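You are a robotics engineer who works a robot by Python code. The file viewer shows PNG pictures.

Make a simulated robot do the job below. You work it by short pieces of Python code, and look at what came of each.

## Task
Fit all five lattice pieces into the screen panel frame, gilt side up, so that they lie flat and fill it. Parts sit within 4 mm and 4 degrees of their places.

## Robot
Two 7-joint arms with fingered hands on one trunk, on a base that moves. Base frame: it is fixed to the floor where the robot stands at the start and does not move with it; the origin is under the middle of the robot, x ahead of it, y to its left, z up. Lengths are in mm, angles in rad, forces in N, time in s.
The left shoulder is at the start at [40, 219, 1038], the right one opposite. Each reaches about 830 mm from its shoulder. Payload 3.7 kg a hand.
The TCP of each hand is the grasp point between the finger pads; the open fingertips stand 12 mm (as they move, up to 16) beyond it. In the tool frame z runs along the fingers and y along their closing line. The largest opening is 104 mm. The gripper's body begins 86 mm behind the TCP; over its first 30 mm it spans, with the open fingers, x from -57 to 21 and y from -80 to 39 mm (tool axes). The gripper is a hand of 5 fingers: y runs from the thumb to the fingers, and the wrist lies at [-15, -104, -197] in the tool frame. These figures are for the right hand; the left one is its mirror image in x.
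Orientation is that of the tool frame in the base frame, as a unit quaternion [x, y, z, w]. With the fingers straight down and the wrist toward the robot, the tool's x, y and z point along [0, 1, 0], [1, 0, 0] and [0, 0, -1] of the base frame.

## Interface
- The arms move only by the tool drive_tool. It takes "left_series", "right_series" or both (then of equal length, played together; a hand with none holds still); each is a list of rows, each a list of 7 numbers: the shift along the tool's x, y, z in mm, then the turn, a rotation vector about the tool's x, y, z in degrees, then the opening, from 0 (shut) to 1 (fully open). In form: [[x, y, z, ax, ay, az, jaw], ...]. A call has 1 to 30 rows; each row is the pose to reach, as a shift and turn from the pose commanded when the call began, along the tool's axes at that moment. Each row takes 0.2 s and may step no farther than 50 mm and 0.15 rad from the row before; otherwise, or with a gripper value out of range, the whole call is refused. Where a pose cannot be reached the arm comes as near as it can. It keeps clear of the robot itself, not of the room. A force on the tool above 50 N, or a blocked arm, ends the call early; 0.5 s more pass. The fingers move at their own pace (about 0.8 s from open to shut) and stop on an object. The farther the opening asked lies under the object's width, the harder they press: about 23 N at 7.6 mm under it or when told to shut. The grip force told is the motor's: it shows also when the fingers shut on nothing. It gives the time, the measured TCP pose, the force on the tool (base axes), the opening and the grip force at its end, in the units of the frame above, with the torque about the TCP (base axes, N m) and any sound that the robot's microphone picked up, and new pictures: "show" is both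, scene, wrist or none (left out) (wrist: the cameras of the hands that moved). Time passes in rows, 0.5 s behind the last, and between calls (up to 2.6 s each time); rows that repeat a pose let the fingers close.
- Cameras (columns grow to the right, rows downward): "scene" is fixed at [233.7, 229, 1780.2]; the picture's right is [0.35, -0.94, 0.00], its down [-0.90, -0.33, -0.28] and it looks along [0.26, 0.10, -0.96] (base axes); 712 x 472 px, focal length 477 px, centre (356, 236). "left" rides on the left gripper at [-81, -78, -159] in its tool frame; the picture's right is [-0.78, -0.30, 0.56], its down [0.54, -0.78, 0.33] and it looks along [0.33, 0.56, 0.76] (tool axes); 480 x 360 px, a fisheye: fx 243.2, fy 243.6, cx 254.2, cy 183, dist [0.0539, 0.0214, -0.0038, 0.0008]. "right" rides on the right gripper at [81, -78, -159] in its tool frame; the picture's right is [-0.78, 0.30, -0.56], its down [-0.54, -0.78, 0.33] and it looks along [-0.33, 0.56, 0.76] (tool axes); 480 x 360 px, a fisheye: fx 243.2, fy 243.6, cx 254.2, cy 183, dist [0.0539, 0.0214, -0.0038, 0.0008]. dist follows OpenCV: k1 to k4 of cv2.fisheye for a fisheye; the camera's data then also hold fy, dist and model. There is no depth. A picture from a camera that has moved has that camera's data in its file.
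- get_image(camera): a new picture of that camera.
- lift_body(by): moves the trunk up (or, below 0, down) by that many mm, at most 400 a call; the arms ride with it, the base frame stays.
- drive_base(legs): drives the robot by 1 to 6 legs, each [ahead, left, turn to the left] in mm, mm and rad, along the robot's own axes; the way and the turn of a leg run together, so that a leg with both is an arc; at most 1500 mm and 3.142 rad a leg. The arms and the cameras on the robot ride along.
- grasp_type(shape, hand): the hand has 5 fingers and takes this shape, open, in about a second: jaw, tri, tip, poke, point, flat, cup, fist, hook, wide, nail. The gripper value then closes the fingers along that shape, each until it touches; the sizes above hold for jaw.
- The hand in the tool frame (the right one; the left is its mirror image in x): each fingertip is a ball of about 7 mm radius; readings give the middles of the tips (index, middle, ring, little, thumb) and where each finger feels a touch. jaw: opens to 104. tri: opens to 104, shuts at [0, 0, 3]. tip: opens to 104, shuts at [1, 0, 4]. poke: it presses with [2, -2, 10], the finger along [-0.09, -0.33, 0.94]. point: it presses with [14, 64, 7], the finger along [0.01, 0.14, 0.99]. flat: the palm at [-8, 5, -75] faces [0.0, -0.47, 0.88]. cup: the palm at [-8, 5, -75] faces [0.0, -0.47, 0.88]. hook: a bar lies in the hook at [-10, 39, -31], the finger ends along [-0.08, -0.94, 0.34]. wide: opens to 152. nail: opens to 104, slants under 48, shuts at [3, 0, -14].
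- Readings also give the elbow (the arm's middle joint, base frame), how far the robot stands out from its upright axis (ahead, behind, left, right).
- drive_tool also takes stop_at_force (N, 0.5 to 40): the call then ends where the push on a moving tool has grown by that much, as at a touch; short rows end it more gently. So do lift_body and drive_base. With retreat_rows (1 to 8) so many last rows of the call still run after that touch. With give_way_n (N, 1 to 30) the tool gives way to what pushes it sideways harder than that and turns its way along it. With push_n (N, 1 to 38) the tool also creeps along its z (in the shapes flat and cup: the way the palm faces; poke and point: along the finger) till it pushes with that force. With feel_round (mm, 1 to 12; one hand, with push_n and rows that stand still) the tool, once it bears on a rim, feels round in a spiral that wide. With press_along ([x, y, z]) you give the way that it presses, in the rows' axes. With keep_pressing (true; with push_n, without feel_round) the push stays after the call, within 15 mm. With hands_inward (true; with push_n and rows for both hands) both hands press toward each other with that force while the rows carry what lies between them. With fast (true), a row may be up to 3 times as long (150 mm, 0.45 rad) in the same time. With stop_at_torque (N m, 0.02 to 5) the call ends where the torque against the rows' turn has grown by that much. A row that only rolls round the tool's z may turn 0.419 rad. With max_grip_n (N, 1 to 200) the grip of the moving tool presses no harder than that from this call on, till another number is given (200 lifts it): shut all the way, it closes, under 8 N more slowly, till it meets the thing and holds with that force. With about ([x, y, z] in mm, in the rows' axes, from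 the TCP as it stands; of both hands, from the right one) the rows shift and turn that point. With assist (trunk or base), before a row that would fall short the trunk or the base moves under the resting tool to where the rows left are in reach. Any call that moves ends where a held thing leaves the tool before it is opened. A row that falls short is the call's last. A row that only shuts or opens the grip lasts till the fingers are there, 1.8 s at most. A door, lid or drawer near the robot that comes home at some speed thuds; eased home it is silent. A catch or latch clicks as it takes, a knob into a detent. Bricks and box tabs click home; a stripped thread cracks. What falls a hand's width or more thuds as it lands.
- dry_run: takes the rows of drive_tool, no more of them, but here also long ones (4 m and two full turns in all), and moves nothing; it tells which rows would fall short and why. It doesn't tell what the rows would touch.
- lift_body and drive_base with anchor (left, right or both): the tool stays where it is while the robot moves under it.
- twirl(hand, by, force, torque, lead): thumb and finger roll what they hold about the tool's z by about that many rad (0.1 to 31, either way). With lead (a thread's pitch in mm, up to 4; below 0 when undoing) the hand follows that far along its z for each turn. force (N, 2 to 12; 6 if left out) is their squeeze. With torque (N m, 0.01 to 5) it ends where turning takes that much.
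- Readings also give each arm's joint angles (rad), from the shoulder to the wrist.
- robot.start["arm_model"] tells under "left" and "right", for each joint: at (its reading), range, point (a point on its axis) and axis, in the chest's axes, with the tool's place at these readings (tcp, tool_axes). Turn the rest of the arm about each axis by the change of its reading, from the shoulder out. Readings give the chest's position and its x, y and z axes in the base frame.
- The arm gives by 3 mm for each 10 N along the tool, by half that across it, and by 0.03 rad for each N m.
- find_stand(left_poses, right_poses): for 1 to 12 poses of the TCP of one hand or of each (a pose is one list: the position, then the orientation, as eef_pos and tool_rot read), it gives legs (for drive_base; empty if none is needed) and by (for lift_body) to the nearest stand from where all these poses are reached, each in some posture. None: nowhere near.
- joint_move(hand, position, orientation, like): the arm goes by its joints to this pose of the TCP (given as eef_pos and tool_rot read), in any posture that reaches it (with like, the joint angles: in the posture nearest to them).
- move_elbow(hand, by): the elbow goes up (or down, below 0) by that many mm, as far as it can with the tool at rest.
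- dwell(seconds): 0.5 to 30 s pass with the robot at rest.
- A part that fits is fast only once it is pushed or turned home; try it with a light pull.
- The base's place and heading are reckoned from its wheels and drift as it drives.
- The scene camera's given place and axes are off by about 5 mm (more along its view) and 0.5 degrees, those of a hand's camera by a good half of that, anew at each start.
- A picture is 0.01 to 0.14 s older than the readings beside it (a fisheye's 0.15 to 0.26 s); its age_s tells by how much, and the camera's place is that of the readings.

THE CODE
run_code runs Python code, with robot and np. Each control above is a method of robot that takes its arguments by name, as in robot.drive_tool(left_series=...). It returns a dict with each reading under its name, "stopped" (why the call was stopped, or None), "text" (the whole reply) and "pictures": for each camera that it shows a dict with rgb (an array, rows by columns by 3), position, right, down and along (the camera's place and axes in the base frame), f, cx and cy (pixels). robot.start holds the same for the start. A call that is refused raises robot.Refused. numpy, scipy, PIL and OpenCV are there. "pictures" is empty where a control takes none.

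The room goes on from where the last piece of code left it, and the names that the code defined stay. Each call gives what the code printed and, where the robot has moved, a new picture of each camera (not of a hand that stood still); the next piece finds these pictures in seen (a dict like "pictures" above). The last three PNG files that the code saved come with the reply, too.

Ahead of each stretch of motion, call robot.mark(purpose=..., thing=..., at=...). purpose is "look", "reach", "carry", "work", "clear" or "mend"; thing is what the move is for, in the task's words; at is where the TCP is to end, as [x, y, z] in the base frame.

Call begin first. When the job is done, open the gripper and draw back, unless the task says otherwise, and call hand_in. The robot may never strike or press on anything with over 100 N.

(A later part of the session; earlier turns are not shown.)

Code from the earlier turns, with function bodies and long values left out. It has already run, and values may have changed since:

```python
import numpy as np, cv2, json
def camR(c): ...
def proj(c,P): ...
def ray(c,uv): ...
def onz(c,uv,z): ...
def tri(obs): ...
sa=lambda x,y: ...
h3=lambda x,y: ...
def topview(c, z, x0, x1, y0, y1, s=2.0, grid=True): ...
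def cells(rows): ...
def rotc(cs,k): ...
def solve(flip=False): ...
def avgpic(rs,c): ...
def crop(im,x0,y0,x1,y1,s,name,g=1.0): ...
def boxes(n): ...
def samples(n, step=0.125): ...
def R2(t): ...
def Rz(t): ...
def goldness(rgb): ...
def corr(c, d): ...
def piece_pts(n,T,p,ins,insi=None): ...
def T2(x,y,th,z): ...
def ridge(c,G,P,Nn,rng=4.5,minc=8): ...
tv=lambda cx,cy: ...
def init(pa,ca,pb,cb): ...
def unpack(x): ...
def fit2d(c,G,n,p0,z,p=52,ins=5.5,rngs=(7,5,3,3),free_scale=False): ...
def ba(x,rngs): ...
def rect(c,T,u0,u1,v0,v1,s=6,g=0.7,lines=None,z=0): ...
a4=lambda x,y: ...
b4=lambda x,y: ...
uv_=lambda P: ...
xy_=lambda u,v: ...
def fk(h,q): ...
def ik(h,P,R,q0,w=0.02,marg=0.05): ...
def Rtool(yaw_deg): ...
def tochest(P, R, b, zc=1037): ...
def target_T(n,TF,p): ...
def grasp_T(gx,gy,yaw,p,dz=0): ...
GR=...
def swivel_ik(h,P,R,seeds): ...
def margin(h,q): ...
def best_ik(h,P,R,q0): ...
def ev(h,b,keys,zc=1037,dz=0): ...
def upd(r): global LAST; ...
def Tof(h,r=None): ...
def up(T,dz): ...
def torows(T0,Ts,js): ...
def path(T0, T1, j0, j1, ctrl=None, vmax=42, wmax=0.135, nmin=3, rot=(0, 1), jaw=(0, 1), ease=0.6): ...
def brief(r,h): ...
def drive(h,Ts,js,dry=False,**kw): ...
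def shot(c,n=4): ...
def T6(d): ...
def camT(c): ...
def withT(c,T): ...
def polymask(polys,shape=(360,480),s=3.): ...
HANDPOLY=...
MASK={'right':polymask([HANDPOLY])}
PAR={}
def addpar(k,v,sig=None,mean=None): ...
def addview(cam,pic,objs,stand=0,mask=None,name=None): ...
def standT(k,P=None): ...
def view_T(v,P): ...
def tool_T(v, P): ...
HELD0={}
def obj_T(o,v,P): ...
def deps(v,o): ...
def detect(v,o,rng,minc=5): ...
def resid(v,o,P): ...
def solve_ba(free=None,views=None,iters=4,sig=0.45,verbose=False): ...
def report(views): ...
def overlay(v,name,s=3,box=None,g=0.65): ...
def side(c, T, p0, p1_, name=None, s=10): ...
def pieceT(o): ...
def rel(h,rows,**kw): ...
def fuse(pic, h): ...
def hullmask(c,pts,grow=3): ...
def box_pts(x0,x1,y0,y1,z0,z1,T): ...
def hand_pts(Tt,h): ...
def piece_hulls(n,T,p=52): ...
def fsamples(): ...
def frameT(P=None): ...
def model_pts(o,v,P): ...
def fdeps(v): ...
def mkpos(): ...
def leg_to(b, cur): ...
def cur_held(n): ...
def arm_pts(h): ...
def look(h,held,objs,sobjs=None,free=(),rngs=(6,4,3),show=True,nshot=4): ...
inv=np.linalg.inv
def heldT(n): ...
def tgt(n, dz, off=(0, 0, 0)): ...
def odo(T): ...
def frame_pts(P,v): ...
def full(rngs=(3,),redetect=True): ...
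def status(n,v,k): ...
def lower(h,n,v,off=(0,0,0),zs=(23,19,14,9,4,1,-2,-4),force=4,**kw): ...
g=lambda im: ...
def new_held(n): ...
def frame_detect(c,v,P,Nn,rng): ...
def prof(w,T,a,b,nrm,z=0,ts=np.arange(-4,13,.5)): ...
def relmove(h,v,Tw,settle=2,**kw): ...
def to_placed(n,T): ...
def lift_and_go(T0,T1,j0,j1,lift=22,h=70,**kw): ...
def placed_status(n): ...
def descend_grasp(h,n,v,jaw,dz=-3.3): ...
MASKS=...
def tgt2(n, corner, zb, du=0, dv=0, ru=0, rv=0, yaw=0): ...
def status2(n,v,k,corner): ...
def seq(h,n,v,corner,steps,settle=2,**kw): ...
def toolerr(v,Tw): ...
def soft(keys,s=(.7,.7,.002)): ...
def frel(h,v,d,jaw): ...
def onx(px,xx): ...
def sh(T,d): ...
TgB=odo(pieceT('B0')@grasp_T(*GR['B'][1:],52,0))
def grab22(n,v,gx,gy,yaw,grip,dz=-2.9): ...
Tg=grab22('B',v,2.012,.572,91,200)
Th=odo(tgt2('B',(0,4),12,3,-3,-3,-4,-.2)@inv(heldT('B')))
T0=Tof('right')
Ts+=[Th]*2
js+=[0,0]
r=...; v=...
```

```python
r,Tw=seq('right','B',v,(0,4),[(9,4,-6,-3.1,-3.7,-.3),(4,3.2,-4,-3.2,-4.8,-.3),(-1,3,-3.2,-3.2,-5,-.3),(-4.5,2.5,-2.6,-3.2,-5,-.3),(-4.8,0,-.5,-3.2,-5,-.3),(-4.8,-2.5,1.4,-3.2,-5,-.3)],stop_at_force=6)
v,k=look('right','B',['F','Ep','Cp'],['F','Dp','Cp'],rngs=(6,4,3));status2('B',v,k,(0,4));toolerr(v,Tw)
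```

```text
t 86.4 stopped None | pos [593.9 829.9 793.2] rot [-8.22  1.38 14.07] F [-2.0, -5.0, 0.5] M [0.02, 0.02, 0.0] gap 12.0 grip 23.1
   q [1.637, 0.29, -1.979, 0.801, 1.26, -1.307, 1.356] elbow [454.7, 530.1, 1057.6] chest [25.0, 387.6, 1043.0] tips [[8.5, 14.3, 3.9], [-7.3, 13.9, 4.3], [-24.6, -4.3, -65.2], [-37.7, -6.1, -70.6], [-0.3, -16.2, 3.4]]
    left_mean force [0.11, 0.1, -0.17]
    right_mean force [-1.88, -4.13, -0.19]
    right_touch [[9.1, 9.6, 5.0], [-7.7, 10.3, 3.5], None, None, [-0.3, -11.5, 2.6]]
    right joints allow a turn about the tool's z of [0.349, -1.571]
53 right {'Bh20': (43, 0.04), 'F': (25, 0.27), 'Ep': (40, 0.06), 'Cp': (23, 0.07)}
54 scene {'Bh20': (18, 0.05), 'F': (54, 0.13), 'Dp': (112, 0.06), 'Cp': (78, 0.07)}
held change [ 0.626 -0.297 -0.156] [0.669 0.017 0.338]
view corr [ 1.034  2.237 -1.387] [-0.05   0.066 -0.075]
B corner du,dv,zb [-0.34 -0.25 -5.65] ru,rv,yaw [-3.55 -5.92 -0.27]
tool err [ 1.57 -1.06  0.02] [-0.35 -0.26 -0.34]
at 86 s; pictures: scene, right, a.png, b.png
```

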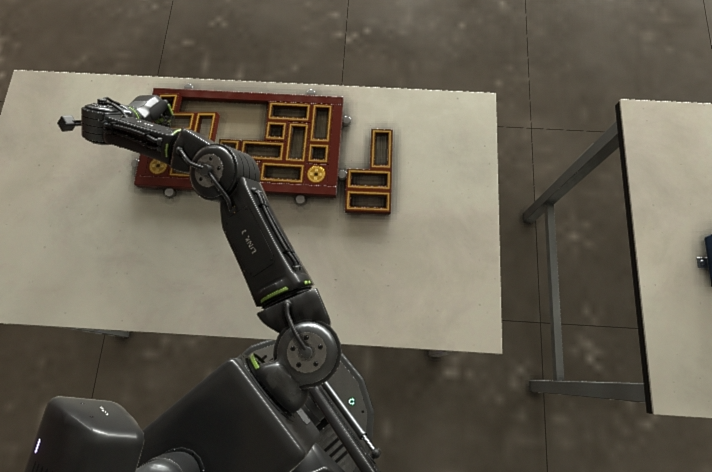

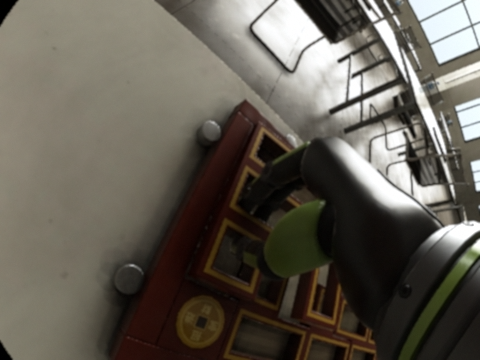

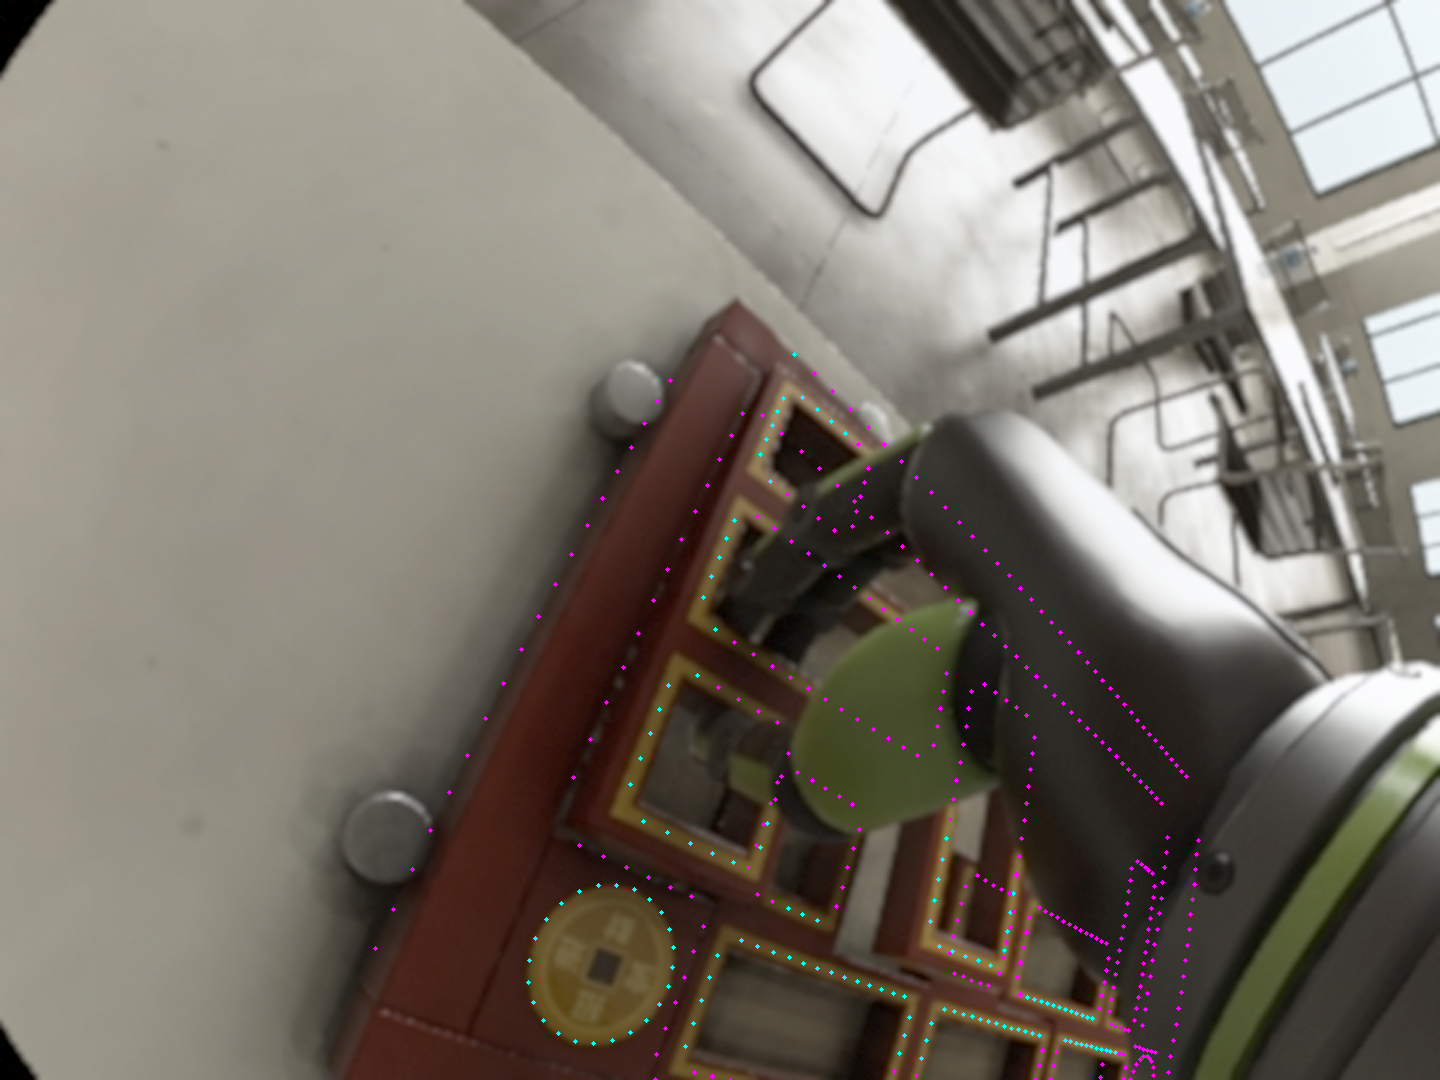

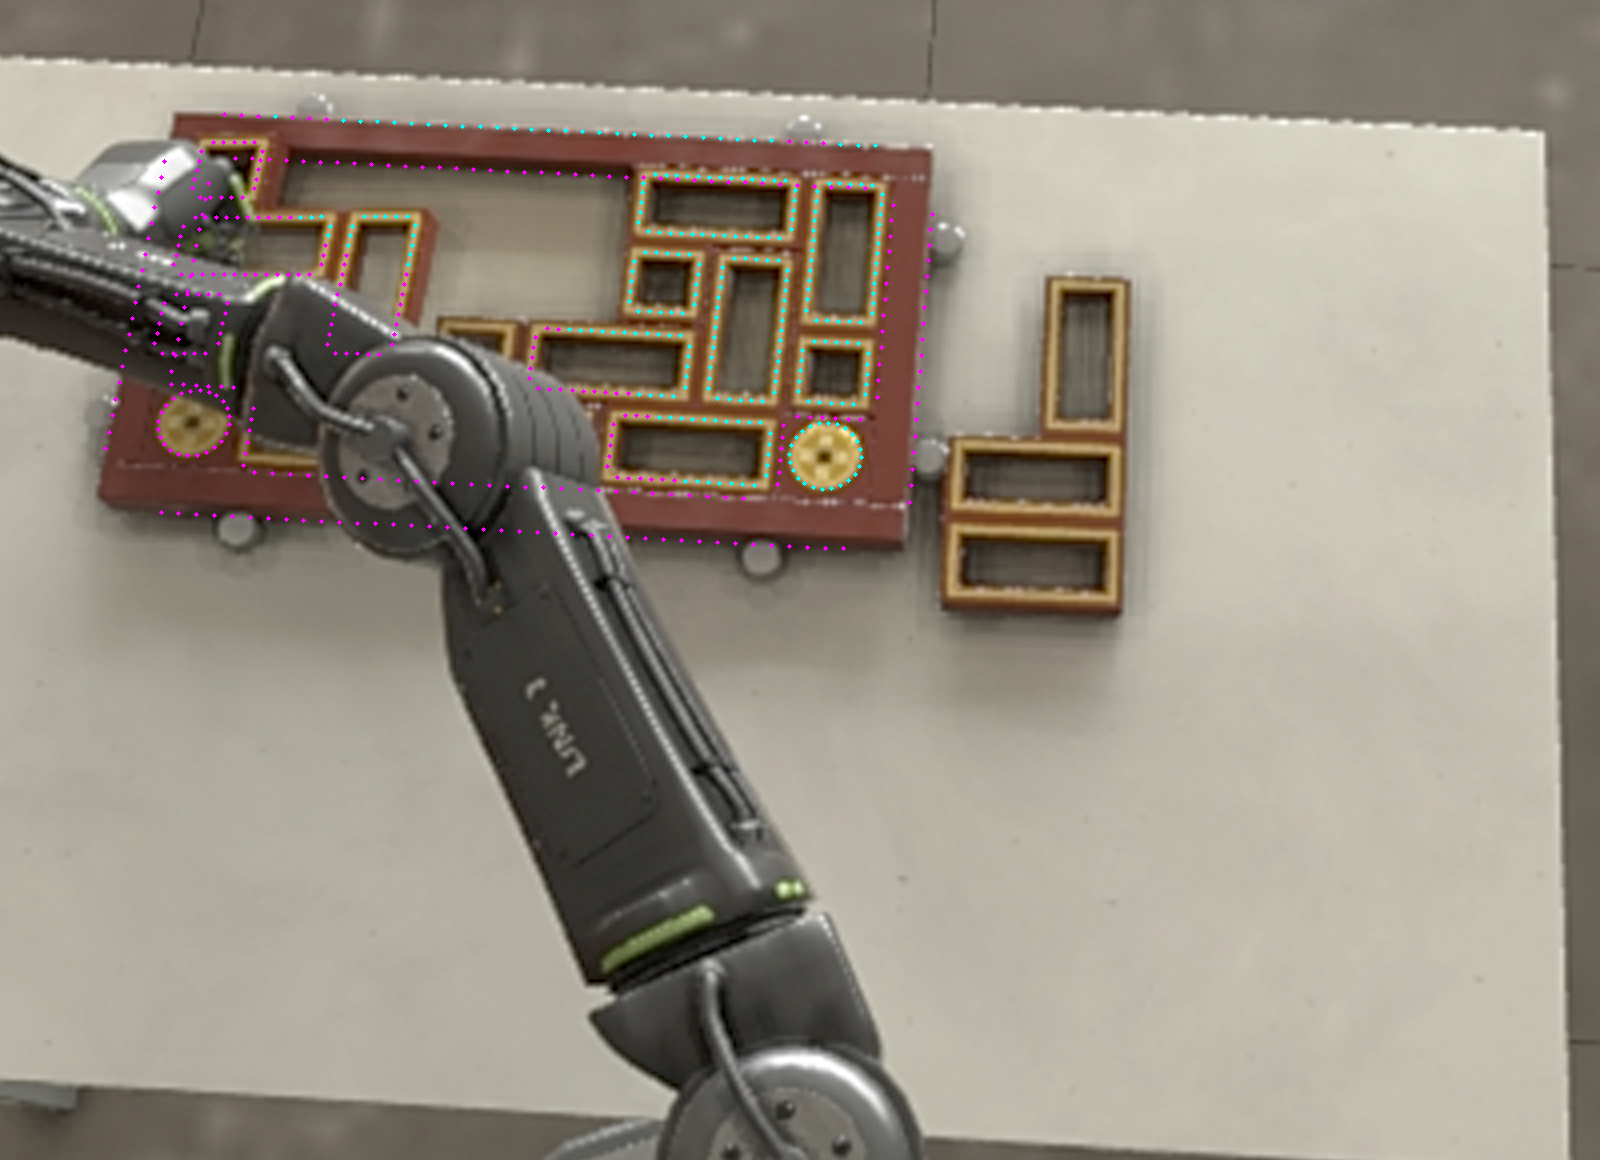

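```python
r,Tw=seq('right','B',v,(0,4),[(-5,-.2,-.4,-2.8,-5,-.3),(-4.2,-.25,-.4,-1.9,-4,-.3),(-3.7,-.3,-.4,-1,-3,-.3),(-3.7,-.3,-.5,-.4,-1.8,-.25),(-4,-.2,-.6,0,-.7,-.2),(-5,0,-.7,0,0,-.2)],stop_at_force=4)
v,k=look('right','B',['F','Ep','Cp'],['F','Dp','Cp'],rngs=(6,4,3));status2('B',v,k,(0,4));toolerr(v,Tw)
```

```text
t 88.2 stopped None | pos [594.9 829.2 786.2] rot [-2.11 -1.46 14.22] F [-2.9, -4.3, -0.1] M [0.0, 0.01, -0.01] gap 12.0 grip 23.0
   q [1.651, 0.387, -1.998, 1.007, 1.157, -1.232, 1.552] elbow [478.3, 511.7, 1060.3] chest [25.1, 387.8, 1042.9] tips [[8.5, 14.3, 3.9], [-7.3, 13.9, 4.3], [-24.6, -4.3, -65.2], [-37.7, -6.1, -70.6], [-0.3, -16.2, 3.4]]
    left_mean force [-0.13, 0.2, 0.32]
    right_mean force [-2.37, -2.8, 0.2]
    right_touch [[8.8, 10.4, 4.0], [-7.9, 10.2, 4.5], None, None, [1.2, -11.2, 2.8]]
    right joints allow a turn about the tool's z of [0.524, -1.745]
55 right {'Bh21': (44, 0.04), 'F': (24, 0.24), 'Ep': (47, 0.06), 'Cp': (4, 0.08)}
56 scene {'Bh21': (5, 0.06), 'F': (54, 0.13), 'Dp': (110, 0.06), 'Cp': (46, 0.08)}
held change [-0.167 -0.11  -0.186] [-0.407 -0.223  0.06 ]
view corr [ 0.417  1.659 -1.511] [-0.079  0.083 -0.036]
B corner du,dv,zb [-1.34  0.14 -4.75] ru,rv,yaw [-0.14  0.24 -0.05]
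tool err [-0.99  0.77  0.37] [ 0.08 -0.16  0.09]
at 88 s; pictures: scene, right, a.png, b.png
```

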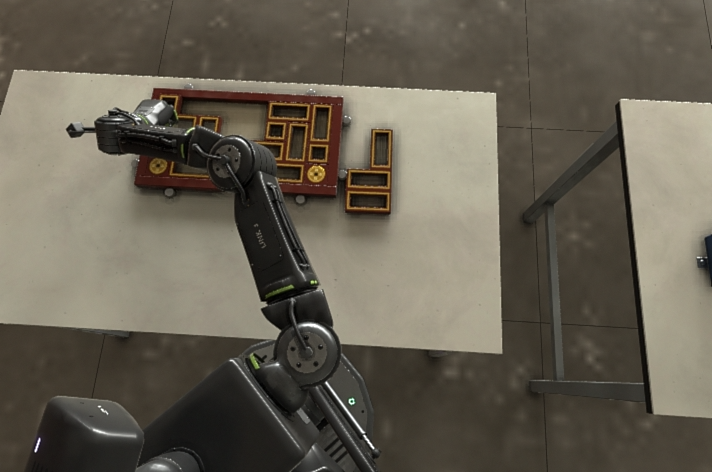

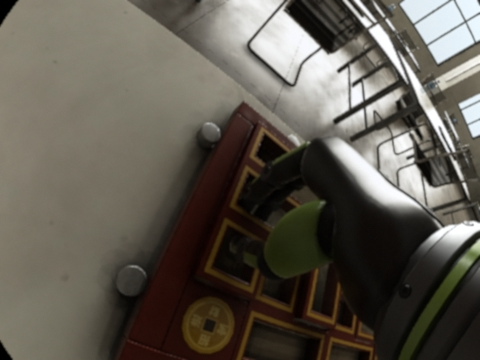

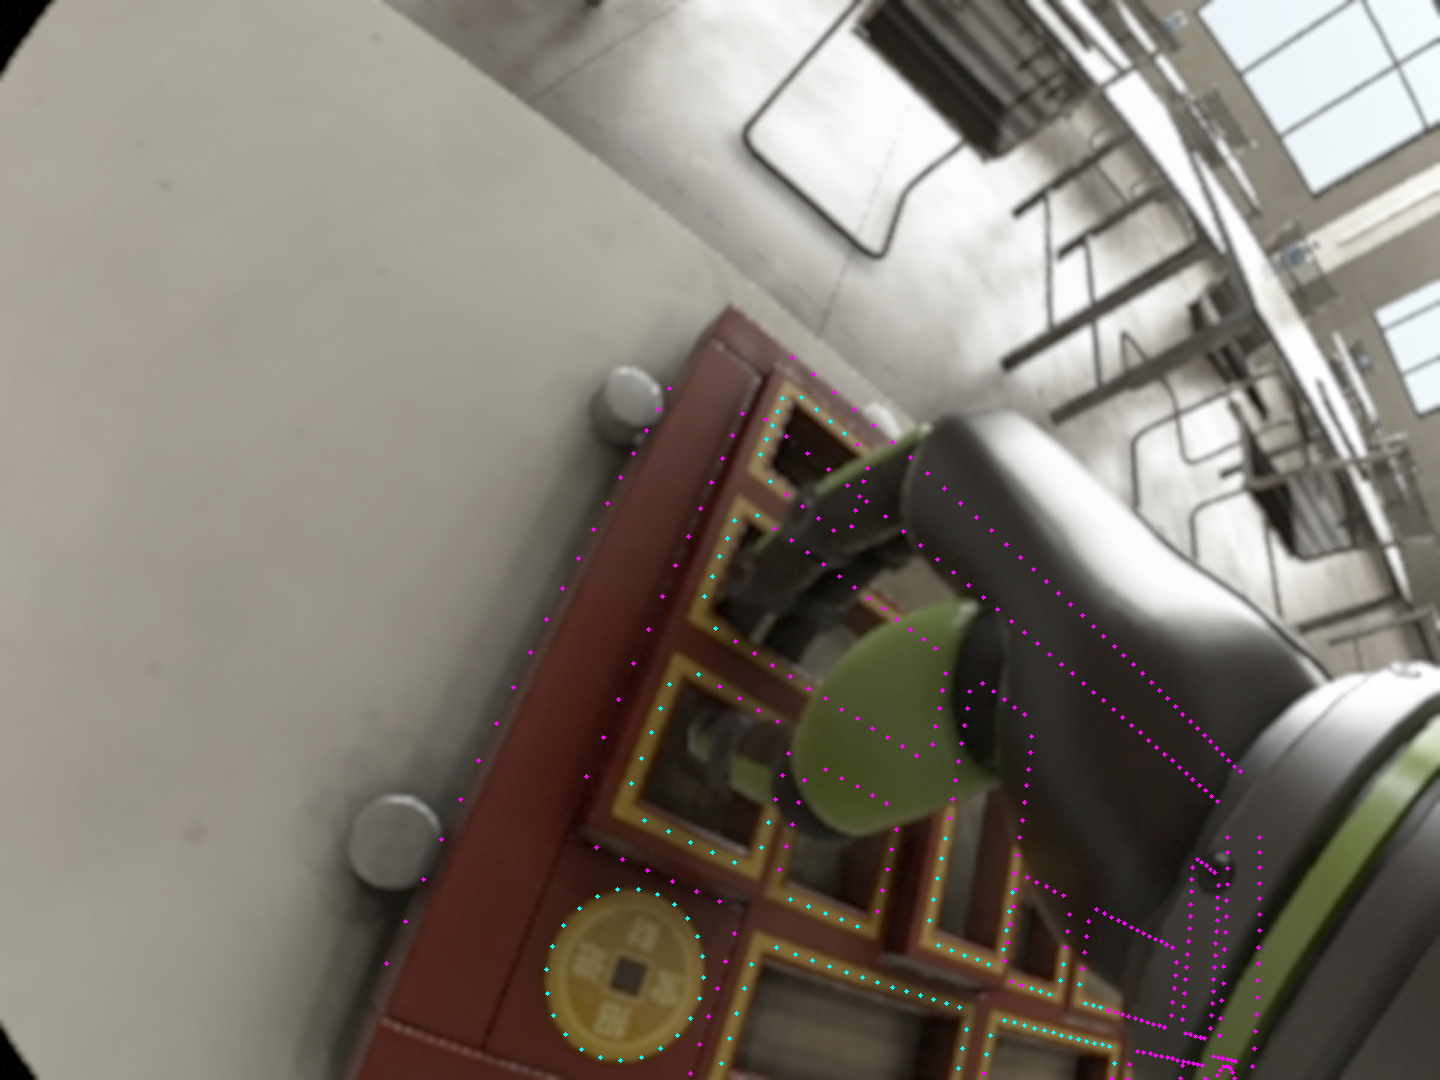

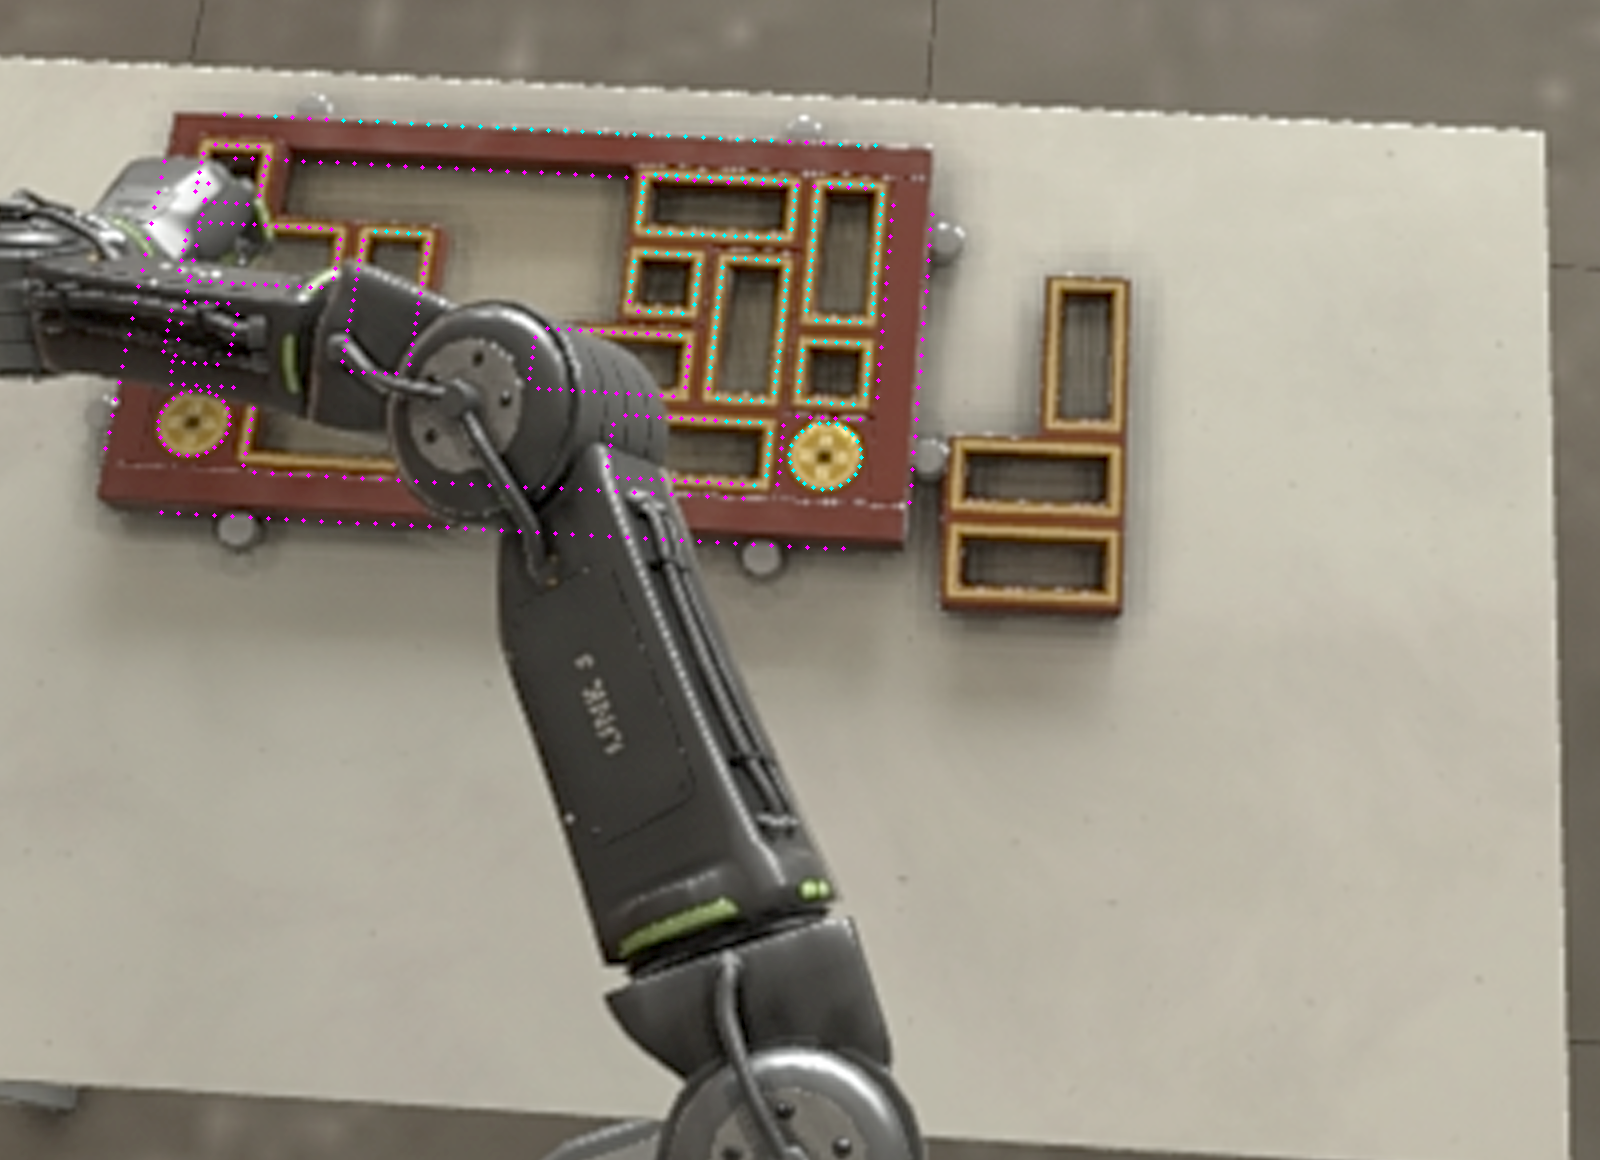

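```python
r,Tw=seq('right','B',v,(0,4),[(-6.5,-1,-.8,0,0,-.05),(-9.5,-.7,-1.8,0,0,-.05),(-12.5,-.6,-2.8,0,0,-.05),(-14,-.6,-3.5,0,0,-.05),(-14.7,-.6,-3.7,0,0,-.05)],stop_at_force=9)
v,k=look('right','B',['F','Ep','Cp'],['F','Dp','Cp'],rngs=(6,4,3));status2('B',v,k,(0,4));toolerr(v,Tw)
```

```text
t 89.8 stopped None | pos [591.6 826.2 775.3] rot [-1.87 -2.03 14.31] F [2.0, -1.0, 2.8] M [0.04, 0.01, 0.01] gap 12.0 grip 23.0
   q [1.665, 0.382, -2.046, 1.028, 1.168, -1.215, 1.59] elbow [476.8, 510.6, 1061.6] chest [25.6, 388.4, 1039.4] tips [[9.6, 13.6, 4.6], [-8.1, 14.7, 3.7], [-24.6, -4.3, -65.2], [-37.7, -6.1, -70.6], [0.4, -15.0, 3.3]]
    left_mean force [-0.02, -0.09, -0.12]
    right_mean force [2.4, -0.69, 2.5]
    right_touch [[9.0, 10.4, 5.0], [-7.0, 9.9, 3.4], None, None, [0.5, -10.7, 2.7]]
    right joints allow a turn about the tool's z of [0.524, -1.745]
57 right {'Bh22': (44, 0.04), 'F': (25, 0.23), 'Ep': (36, 0.05)}
58 scene {'Bh22': (7, 0.11), 'F': (54, 0.12), 'Dp': (110, 0.07), 'Cp': (47, 0.08)}
held change [-0.82  -0.271 -1.053] [ 0.257 -0.491  0.015]
view corr [ 0.436  1.181 -1.669] [-0.13   0.08  -0.144]
B corner du,dv,zb [ -1.11  -1.4  -14.52] ru,rv,yaw [-0.12 -0.03 -0.  ]
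tool err [-0.2   1.55  0.45] [0.37 0.23 0.03]
at 90 s; pictures: scene, right, a.png, b.png
```

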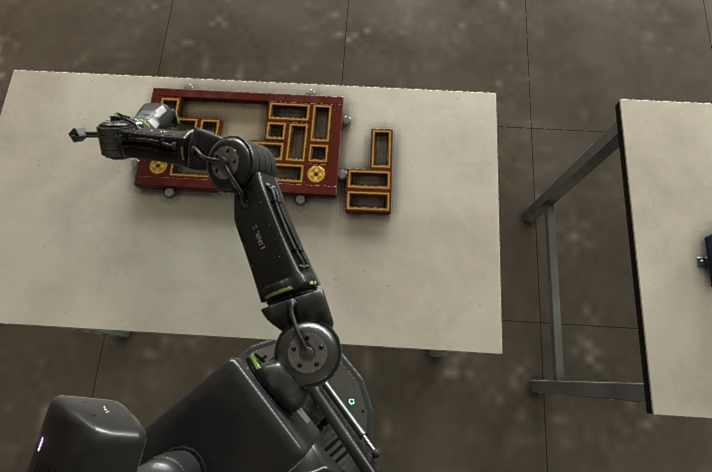

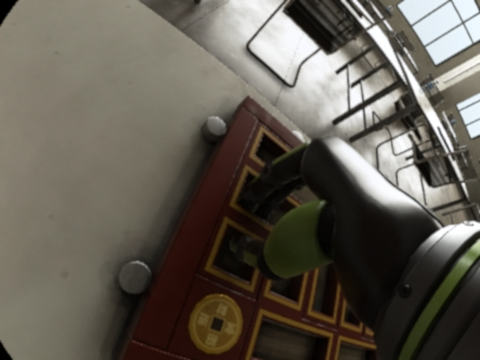

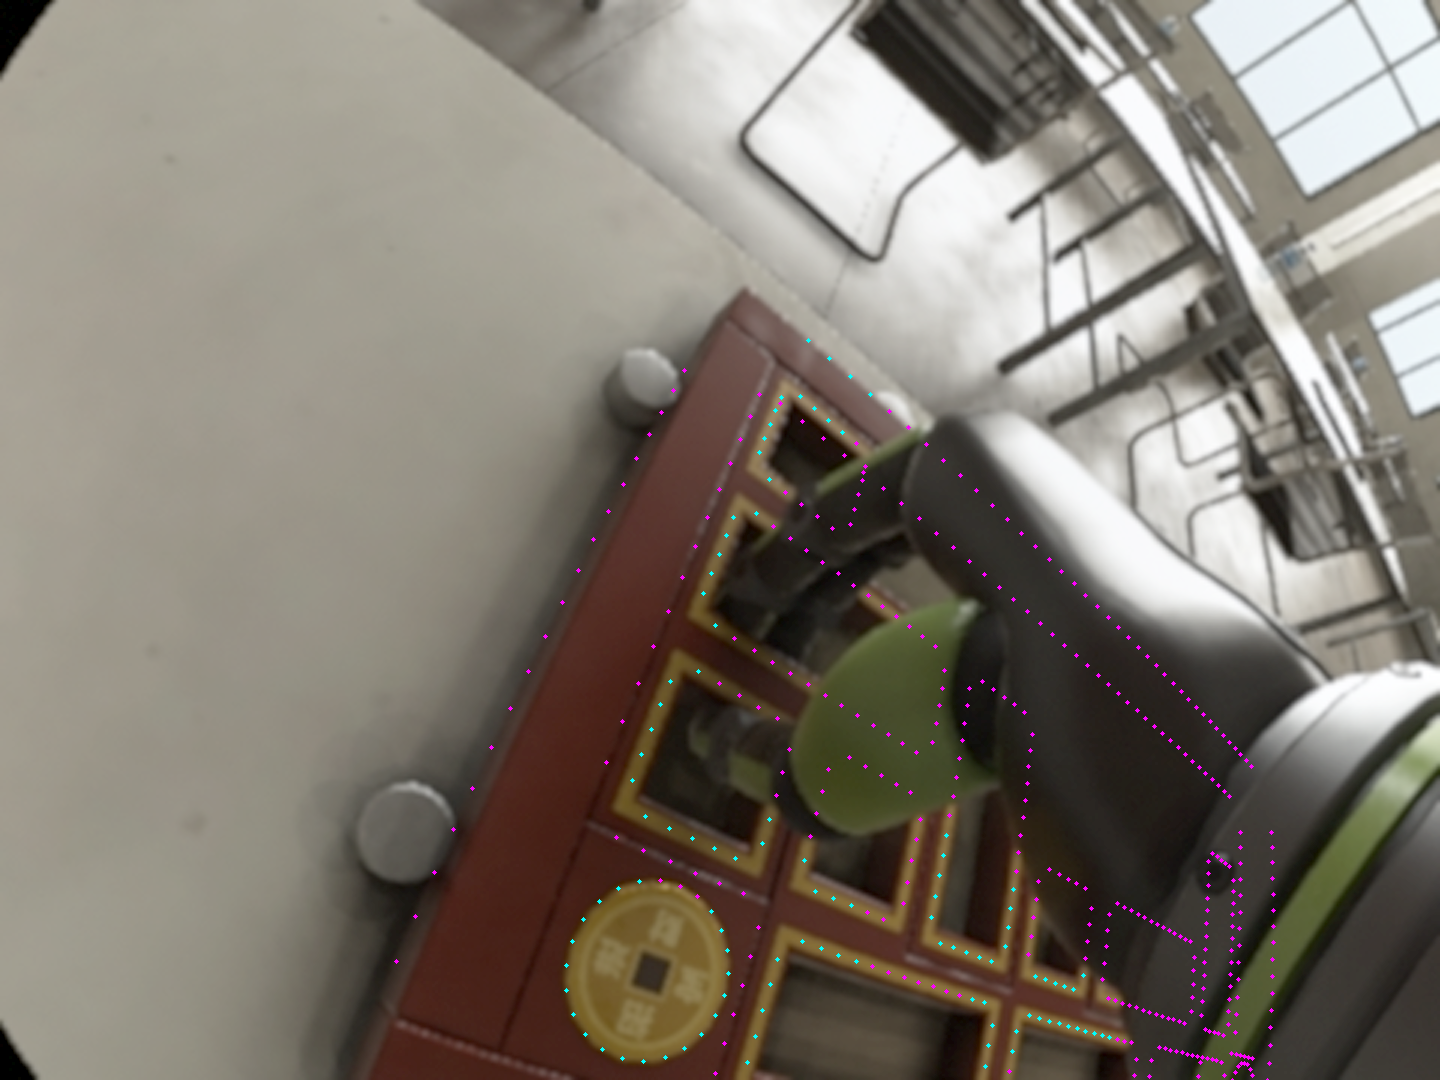

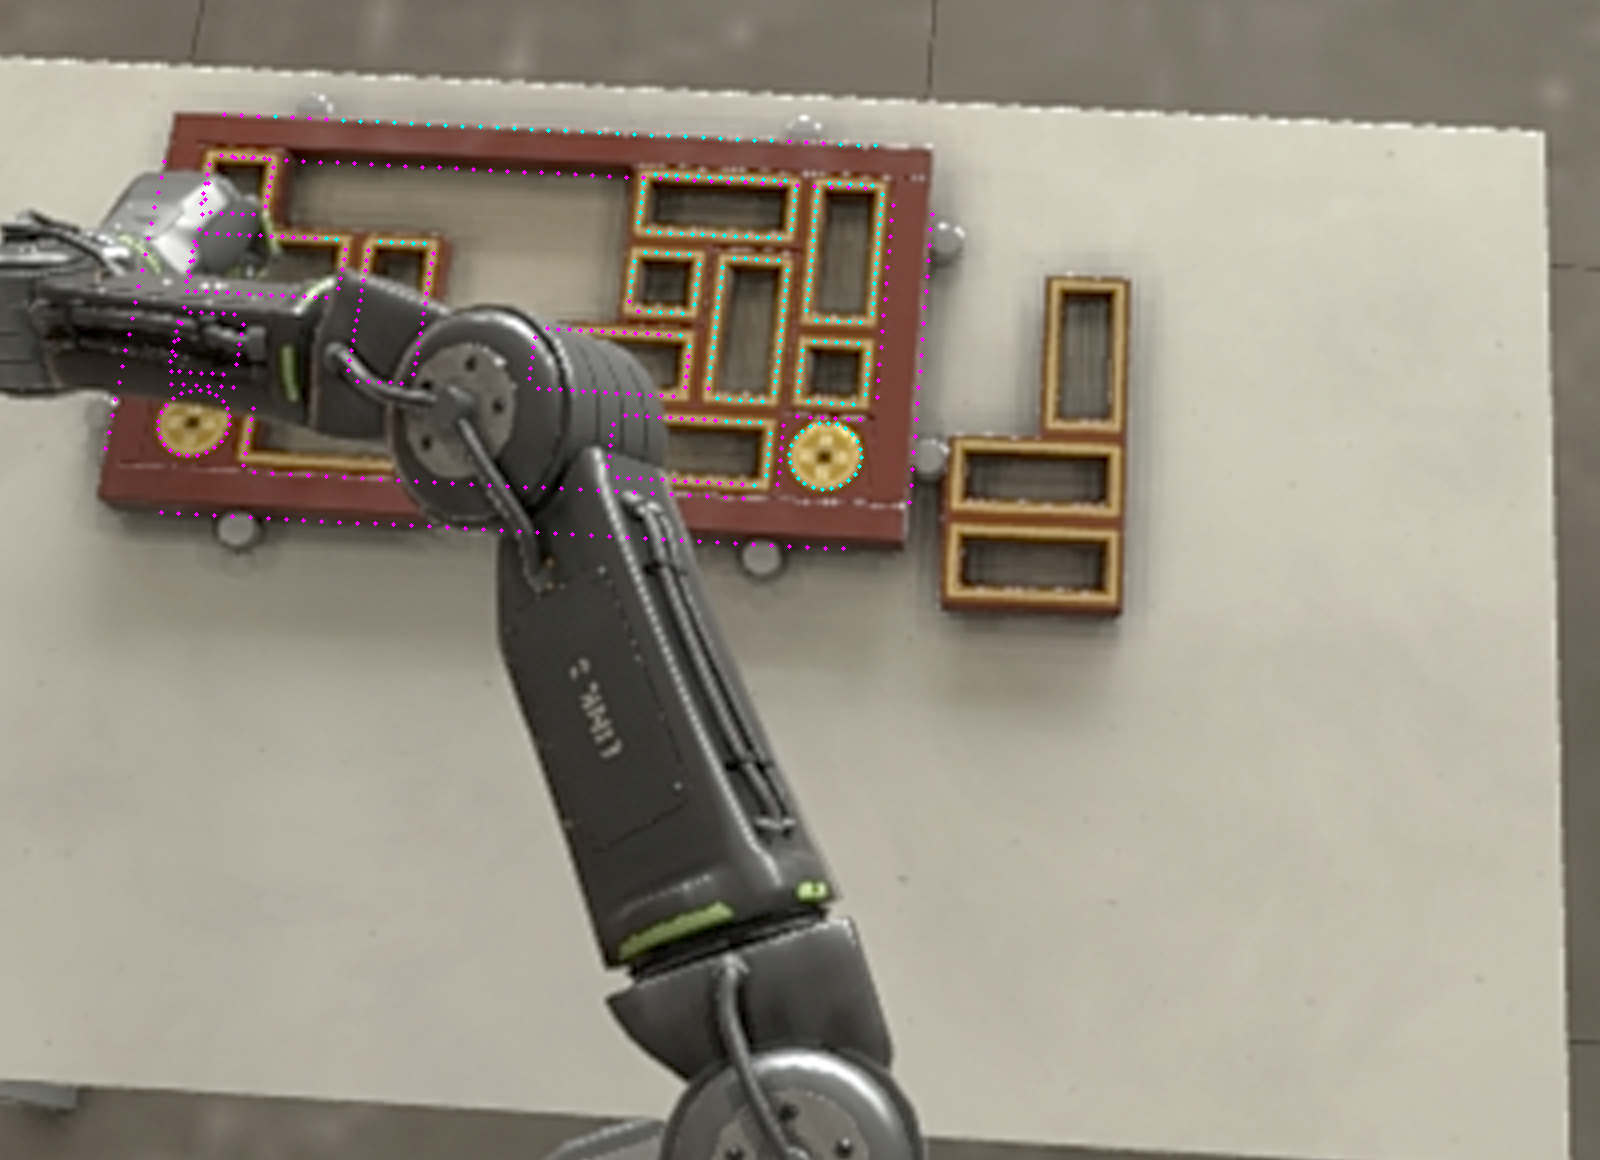

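```python
to_placed('B',obj_T(k,v,PAR))
robot.mark(purpose='clear',thing='lattice piece (B)',at=[float(a) for a in up(Tof('right'),25)[:3,3]])
r=rel('right',[frel('right',v,(.6,.8,.8),.265),frel('right',v,(.8,1.2,1.5),.265),frel('right',v,(.8,1.2,2),.265)])
GR['A']=('A',1.167,.985,.5)
TgA=odo(pieceT('A0')@grasp_T(*GR['A'][1:],PAR['geo'][0],0));T0=Tof('right')
Ts,js=lift_and_go(T0,up(TgA,26),.265,.27,rot=(.08,.9),h=45)
r2=drive('right',Ts+[up(TgA,-3)],js+[.27],dry=True)
if 'every row is in reach' in r2['text'] and 'right_touch' not in r:
    robot.mark(purpose='reach',thing='lattice piece (A)',at=[float(a) for a in up(TgA,-3)[:3,3]])
    r=drive('right',Ts+[Ts[-1]]*2,js+[.27]*2)
    MASK['right']=polymask([HANDPOLY]);soft(['F','Ep','Dp','Cp','Bp'],(1.5,1.5,.01))
    v,k=look('right',None,['A0','F','Dp','Cp'],['F','Ep','Dp','Cp','Bp'],free=['F','Ep','Dp','Cp','Bp'],rngs=(8,6,4,3))
    print(inv(pieceT('A0'))@tool_T(v,PAR));[placed_status(n) for n in 'EDCB']
```

```text
t 91.0 stopped None | pos [592.  826.2 775.5] rot [-2.11 -1.79 14.31] F [-0.4, -0.5, 0.0] M [0.0, -0.03, 0.05] gap 30.9 grip 0.1
   q [1.665, 0.384, -2.042, 1.026, 1.169, -1.215, 1.583] elbow [476.8, 510.6, 1061.6] chest [25.5, 388.8, 1039.3] tips [[8.2, 20.9, 4.0], [-9.0, 21.4, 3.8], [-26.0, -6.8, -58.7], [-36.3, -7.5, -64.0], [0.0, -23.7, 3.0]]
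    right_touch [None, [-9.0, 41.4, -1.5], None, None, None]
    right joints allow a turn about the tool's z of [0.524, -1.745]
17 rows: every row is in reach
right fingertips at the last pose, as now bent (base frame): [[631.0, 339.0, 773.0], [635.0, 323.0, 773.0], [613.0, 300.0, 835.0], [615.0, 289.0, 841.0], [590.0, 319.0, 774.0]]
at 91 s; pictures: scene, right
```

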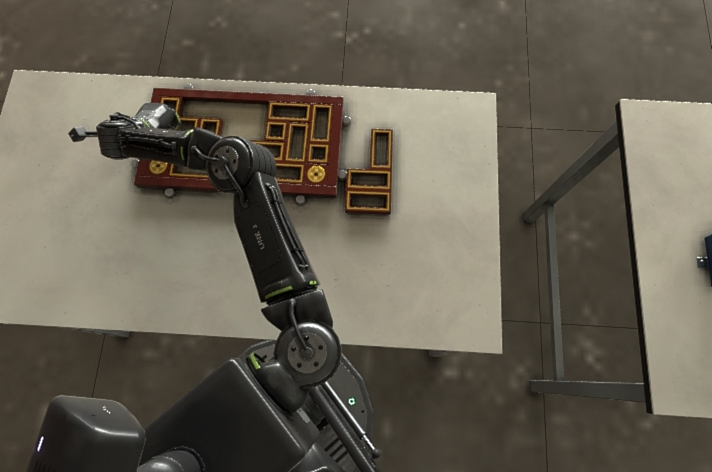

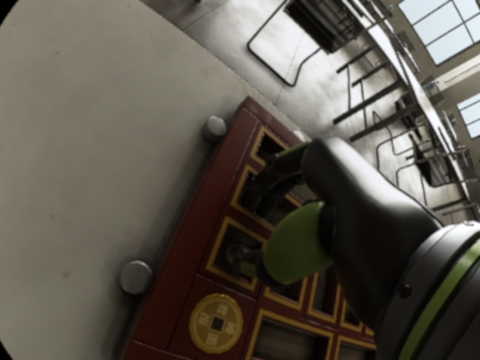

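```python
robot.mark(purpose='reach',thing='lattice piece (A)',at=[float(a) for a in up(TgA,-3)[:3,3]])
r=drive('right',Ts+[Ts[-1]]*2,js+[.27]*2)
MASK['right']=polymask([HANDPOLY]);soft(['F','Ep','Dp','Cp','Bp'],(1.5,1.5,.01))
v,k=look('right',None,['A0','F','Dp','Cp'],['F','Ep','Dp','Cp','Bp'],free=['F','Ep','Dp','Cp','Bp'],rngs=(8,6,4,3))
print(inv(pieceT('A0'))@tool_T(v,PAR));[placed_status(n) for n in 'EDCB']
```

```text
t 95.5 stopped None | pos [613.1 326.1 805.9] rot [ 0.08 -0.08 16.67] F [0.0, -0.3, 0.1] M [-0.01, 0.0, -0.02] gap 29.4 grip 0.0
   q [1.99, 2.246, -1.908, 2.297, 0.901, -1.293, 0.845] elbow [374.7, 31.5, 957.2] chest [26.7, 384.7, 1039.4] tips [[8.2, 20.9, 4.0], [-9.0, 21.4, 3.8], [-24.6, -7.6, -55.7], [-36.4, -7.5, -62.2], [-0.6, -22.2, 3.4]]
    left_mean force [0.17, 0.01, 0.06]
    right_mean force [-0.16, -0.22, -0.04]
    right joints allow a turn about the tool's z of [1.396, -3.142]
59 right {'A0': (66, 0.06), 'F': (28, 0.23), 'Dp': (98, 0.03), 'Cp': (101, 0.03)}
60 scene {'F': (81, 0.11), 'Ep': (112, 0.03), 'Dp': (112, 0.04), 'Cp': (108, 0.03), 'Bp': (112, 0.03)}
view corr [ 0.417  2.97  -3.341] [0.029 0.061 0.101]
[[-1.    -0.011 -0.002 60.651]
 [-0.011  1.     0.002 48.881]
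 [ 0.002  0.002 -1.    29.959]
 [ 0.     0.     0.     1.   ]]
E placed offset [-0.68 -1.22  2.02] yaw -0.20
D placed offset [ 0.63 -0.08  2.02] yaw 0.01
C placed offset [ 0.61 -0.91  2.02] yaw -0.29
B placed offset [-0.85 -0.9   2.02] yaw -0.08
at 96 s; pictures: scene, right, a.png, b.png
```

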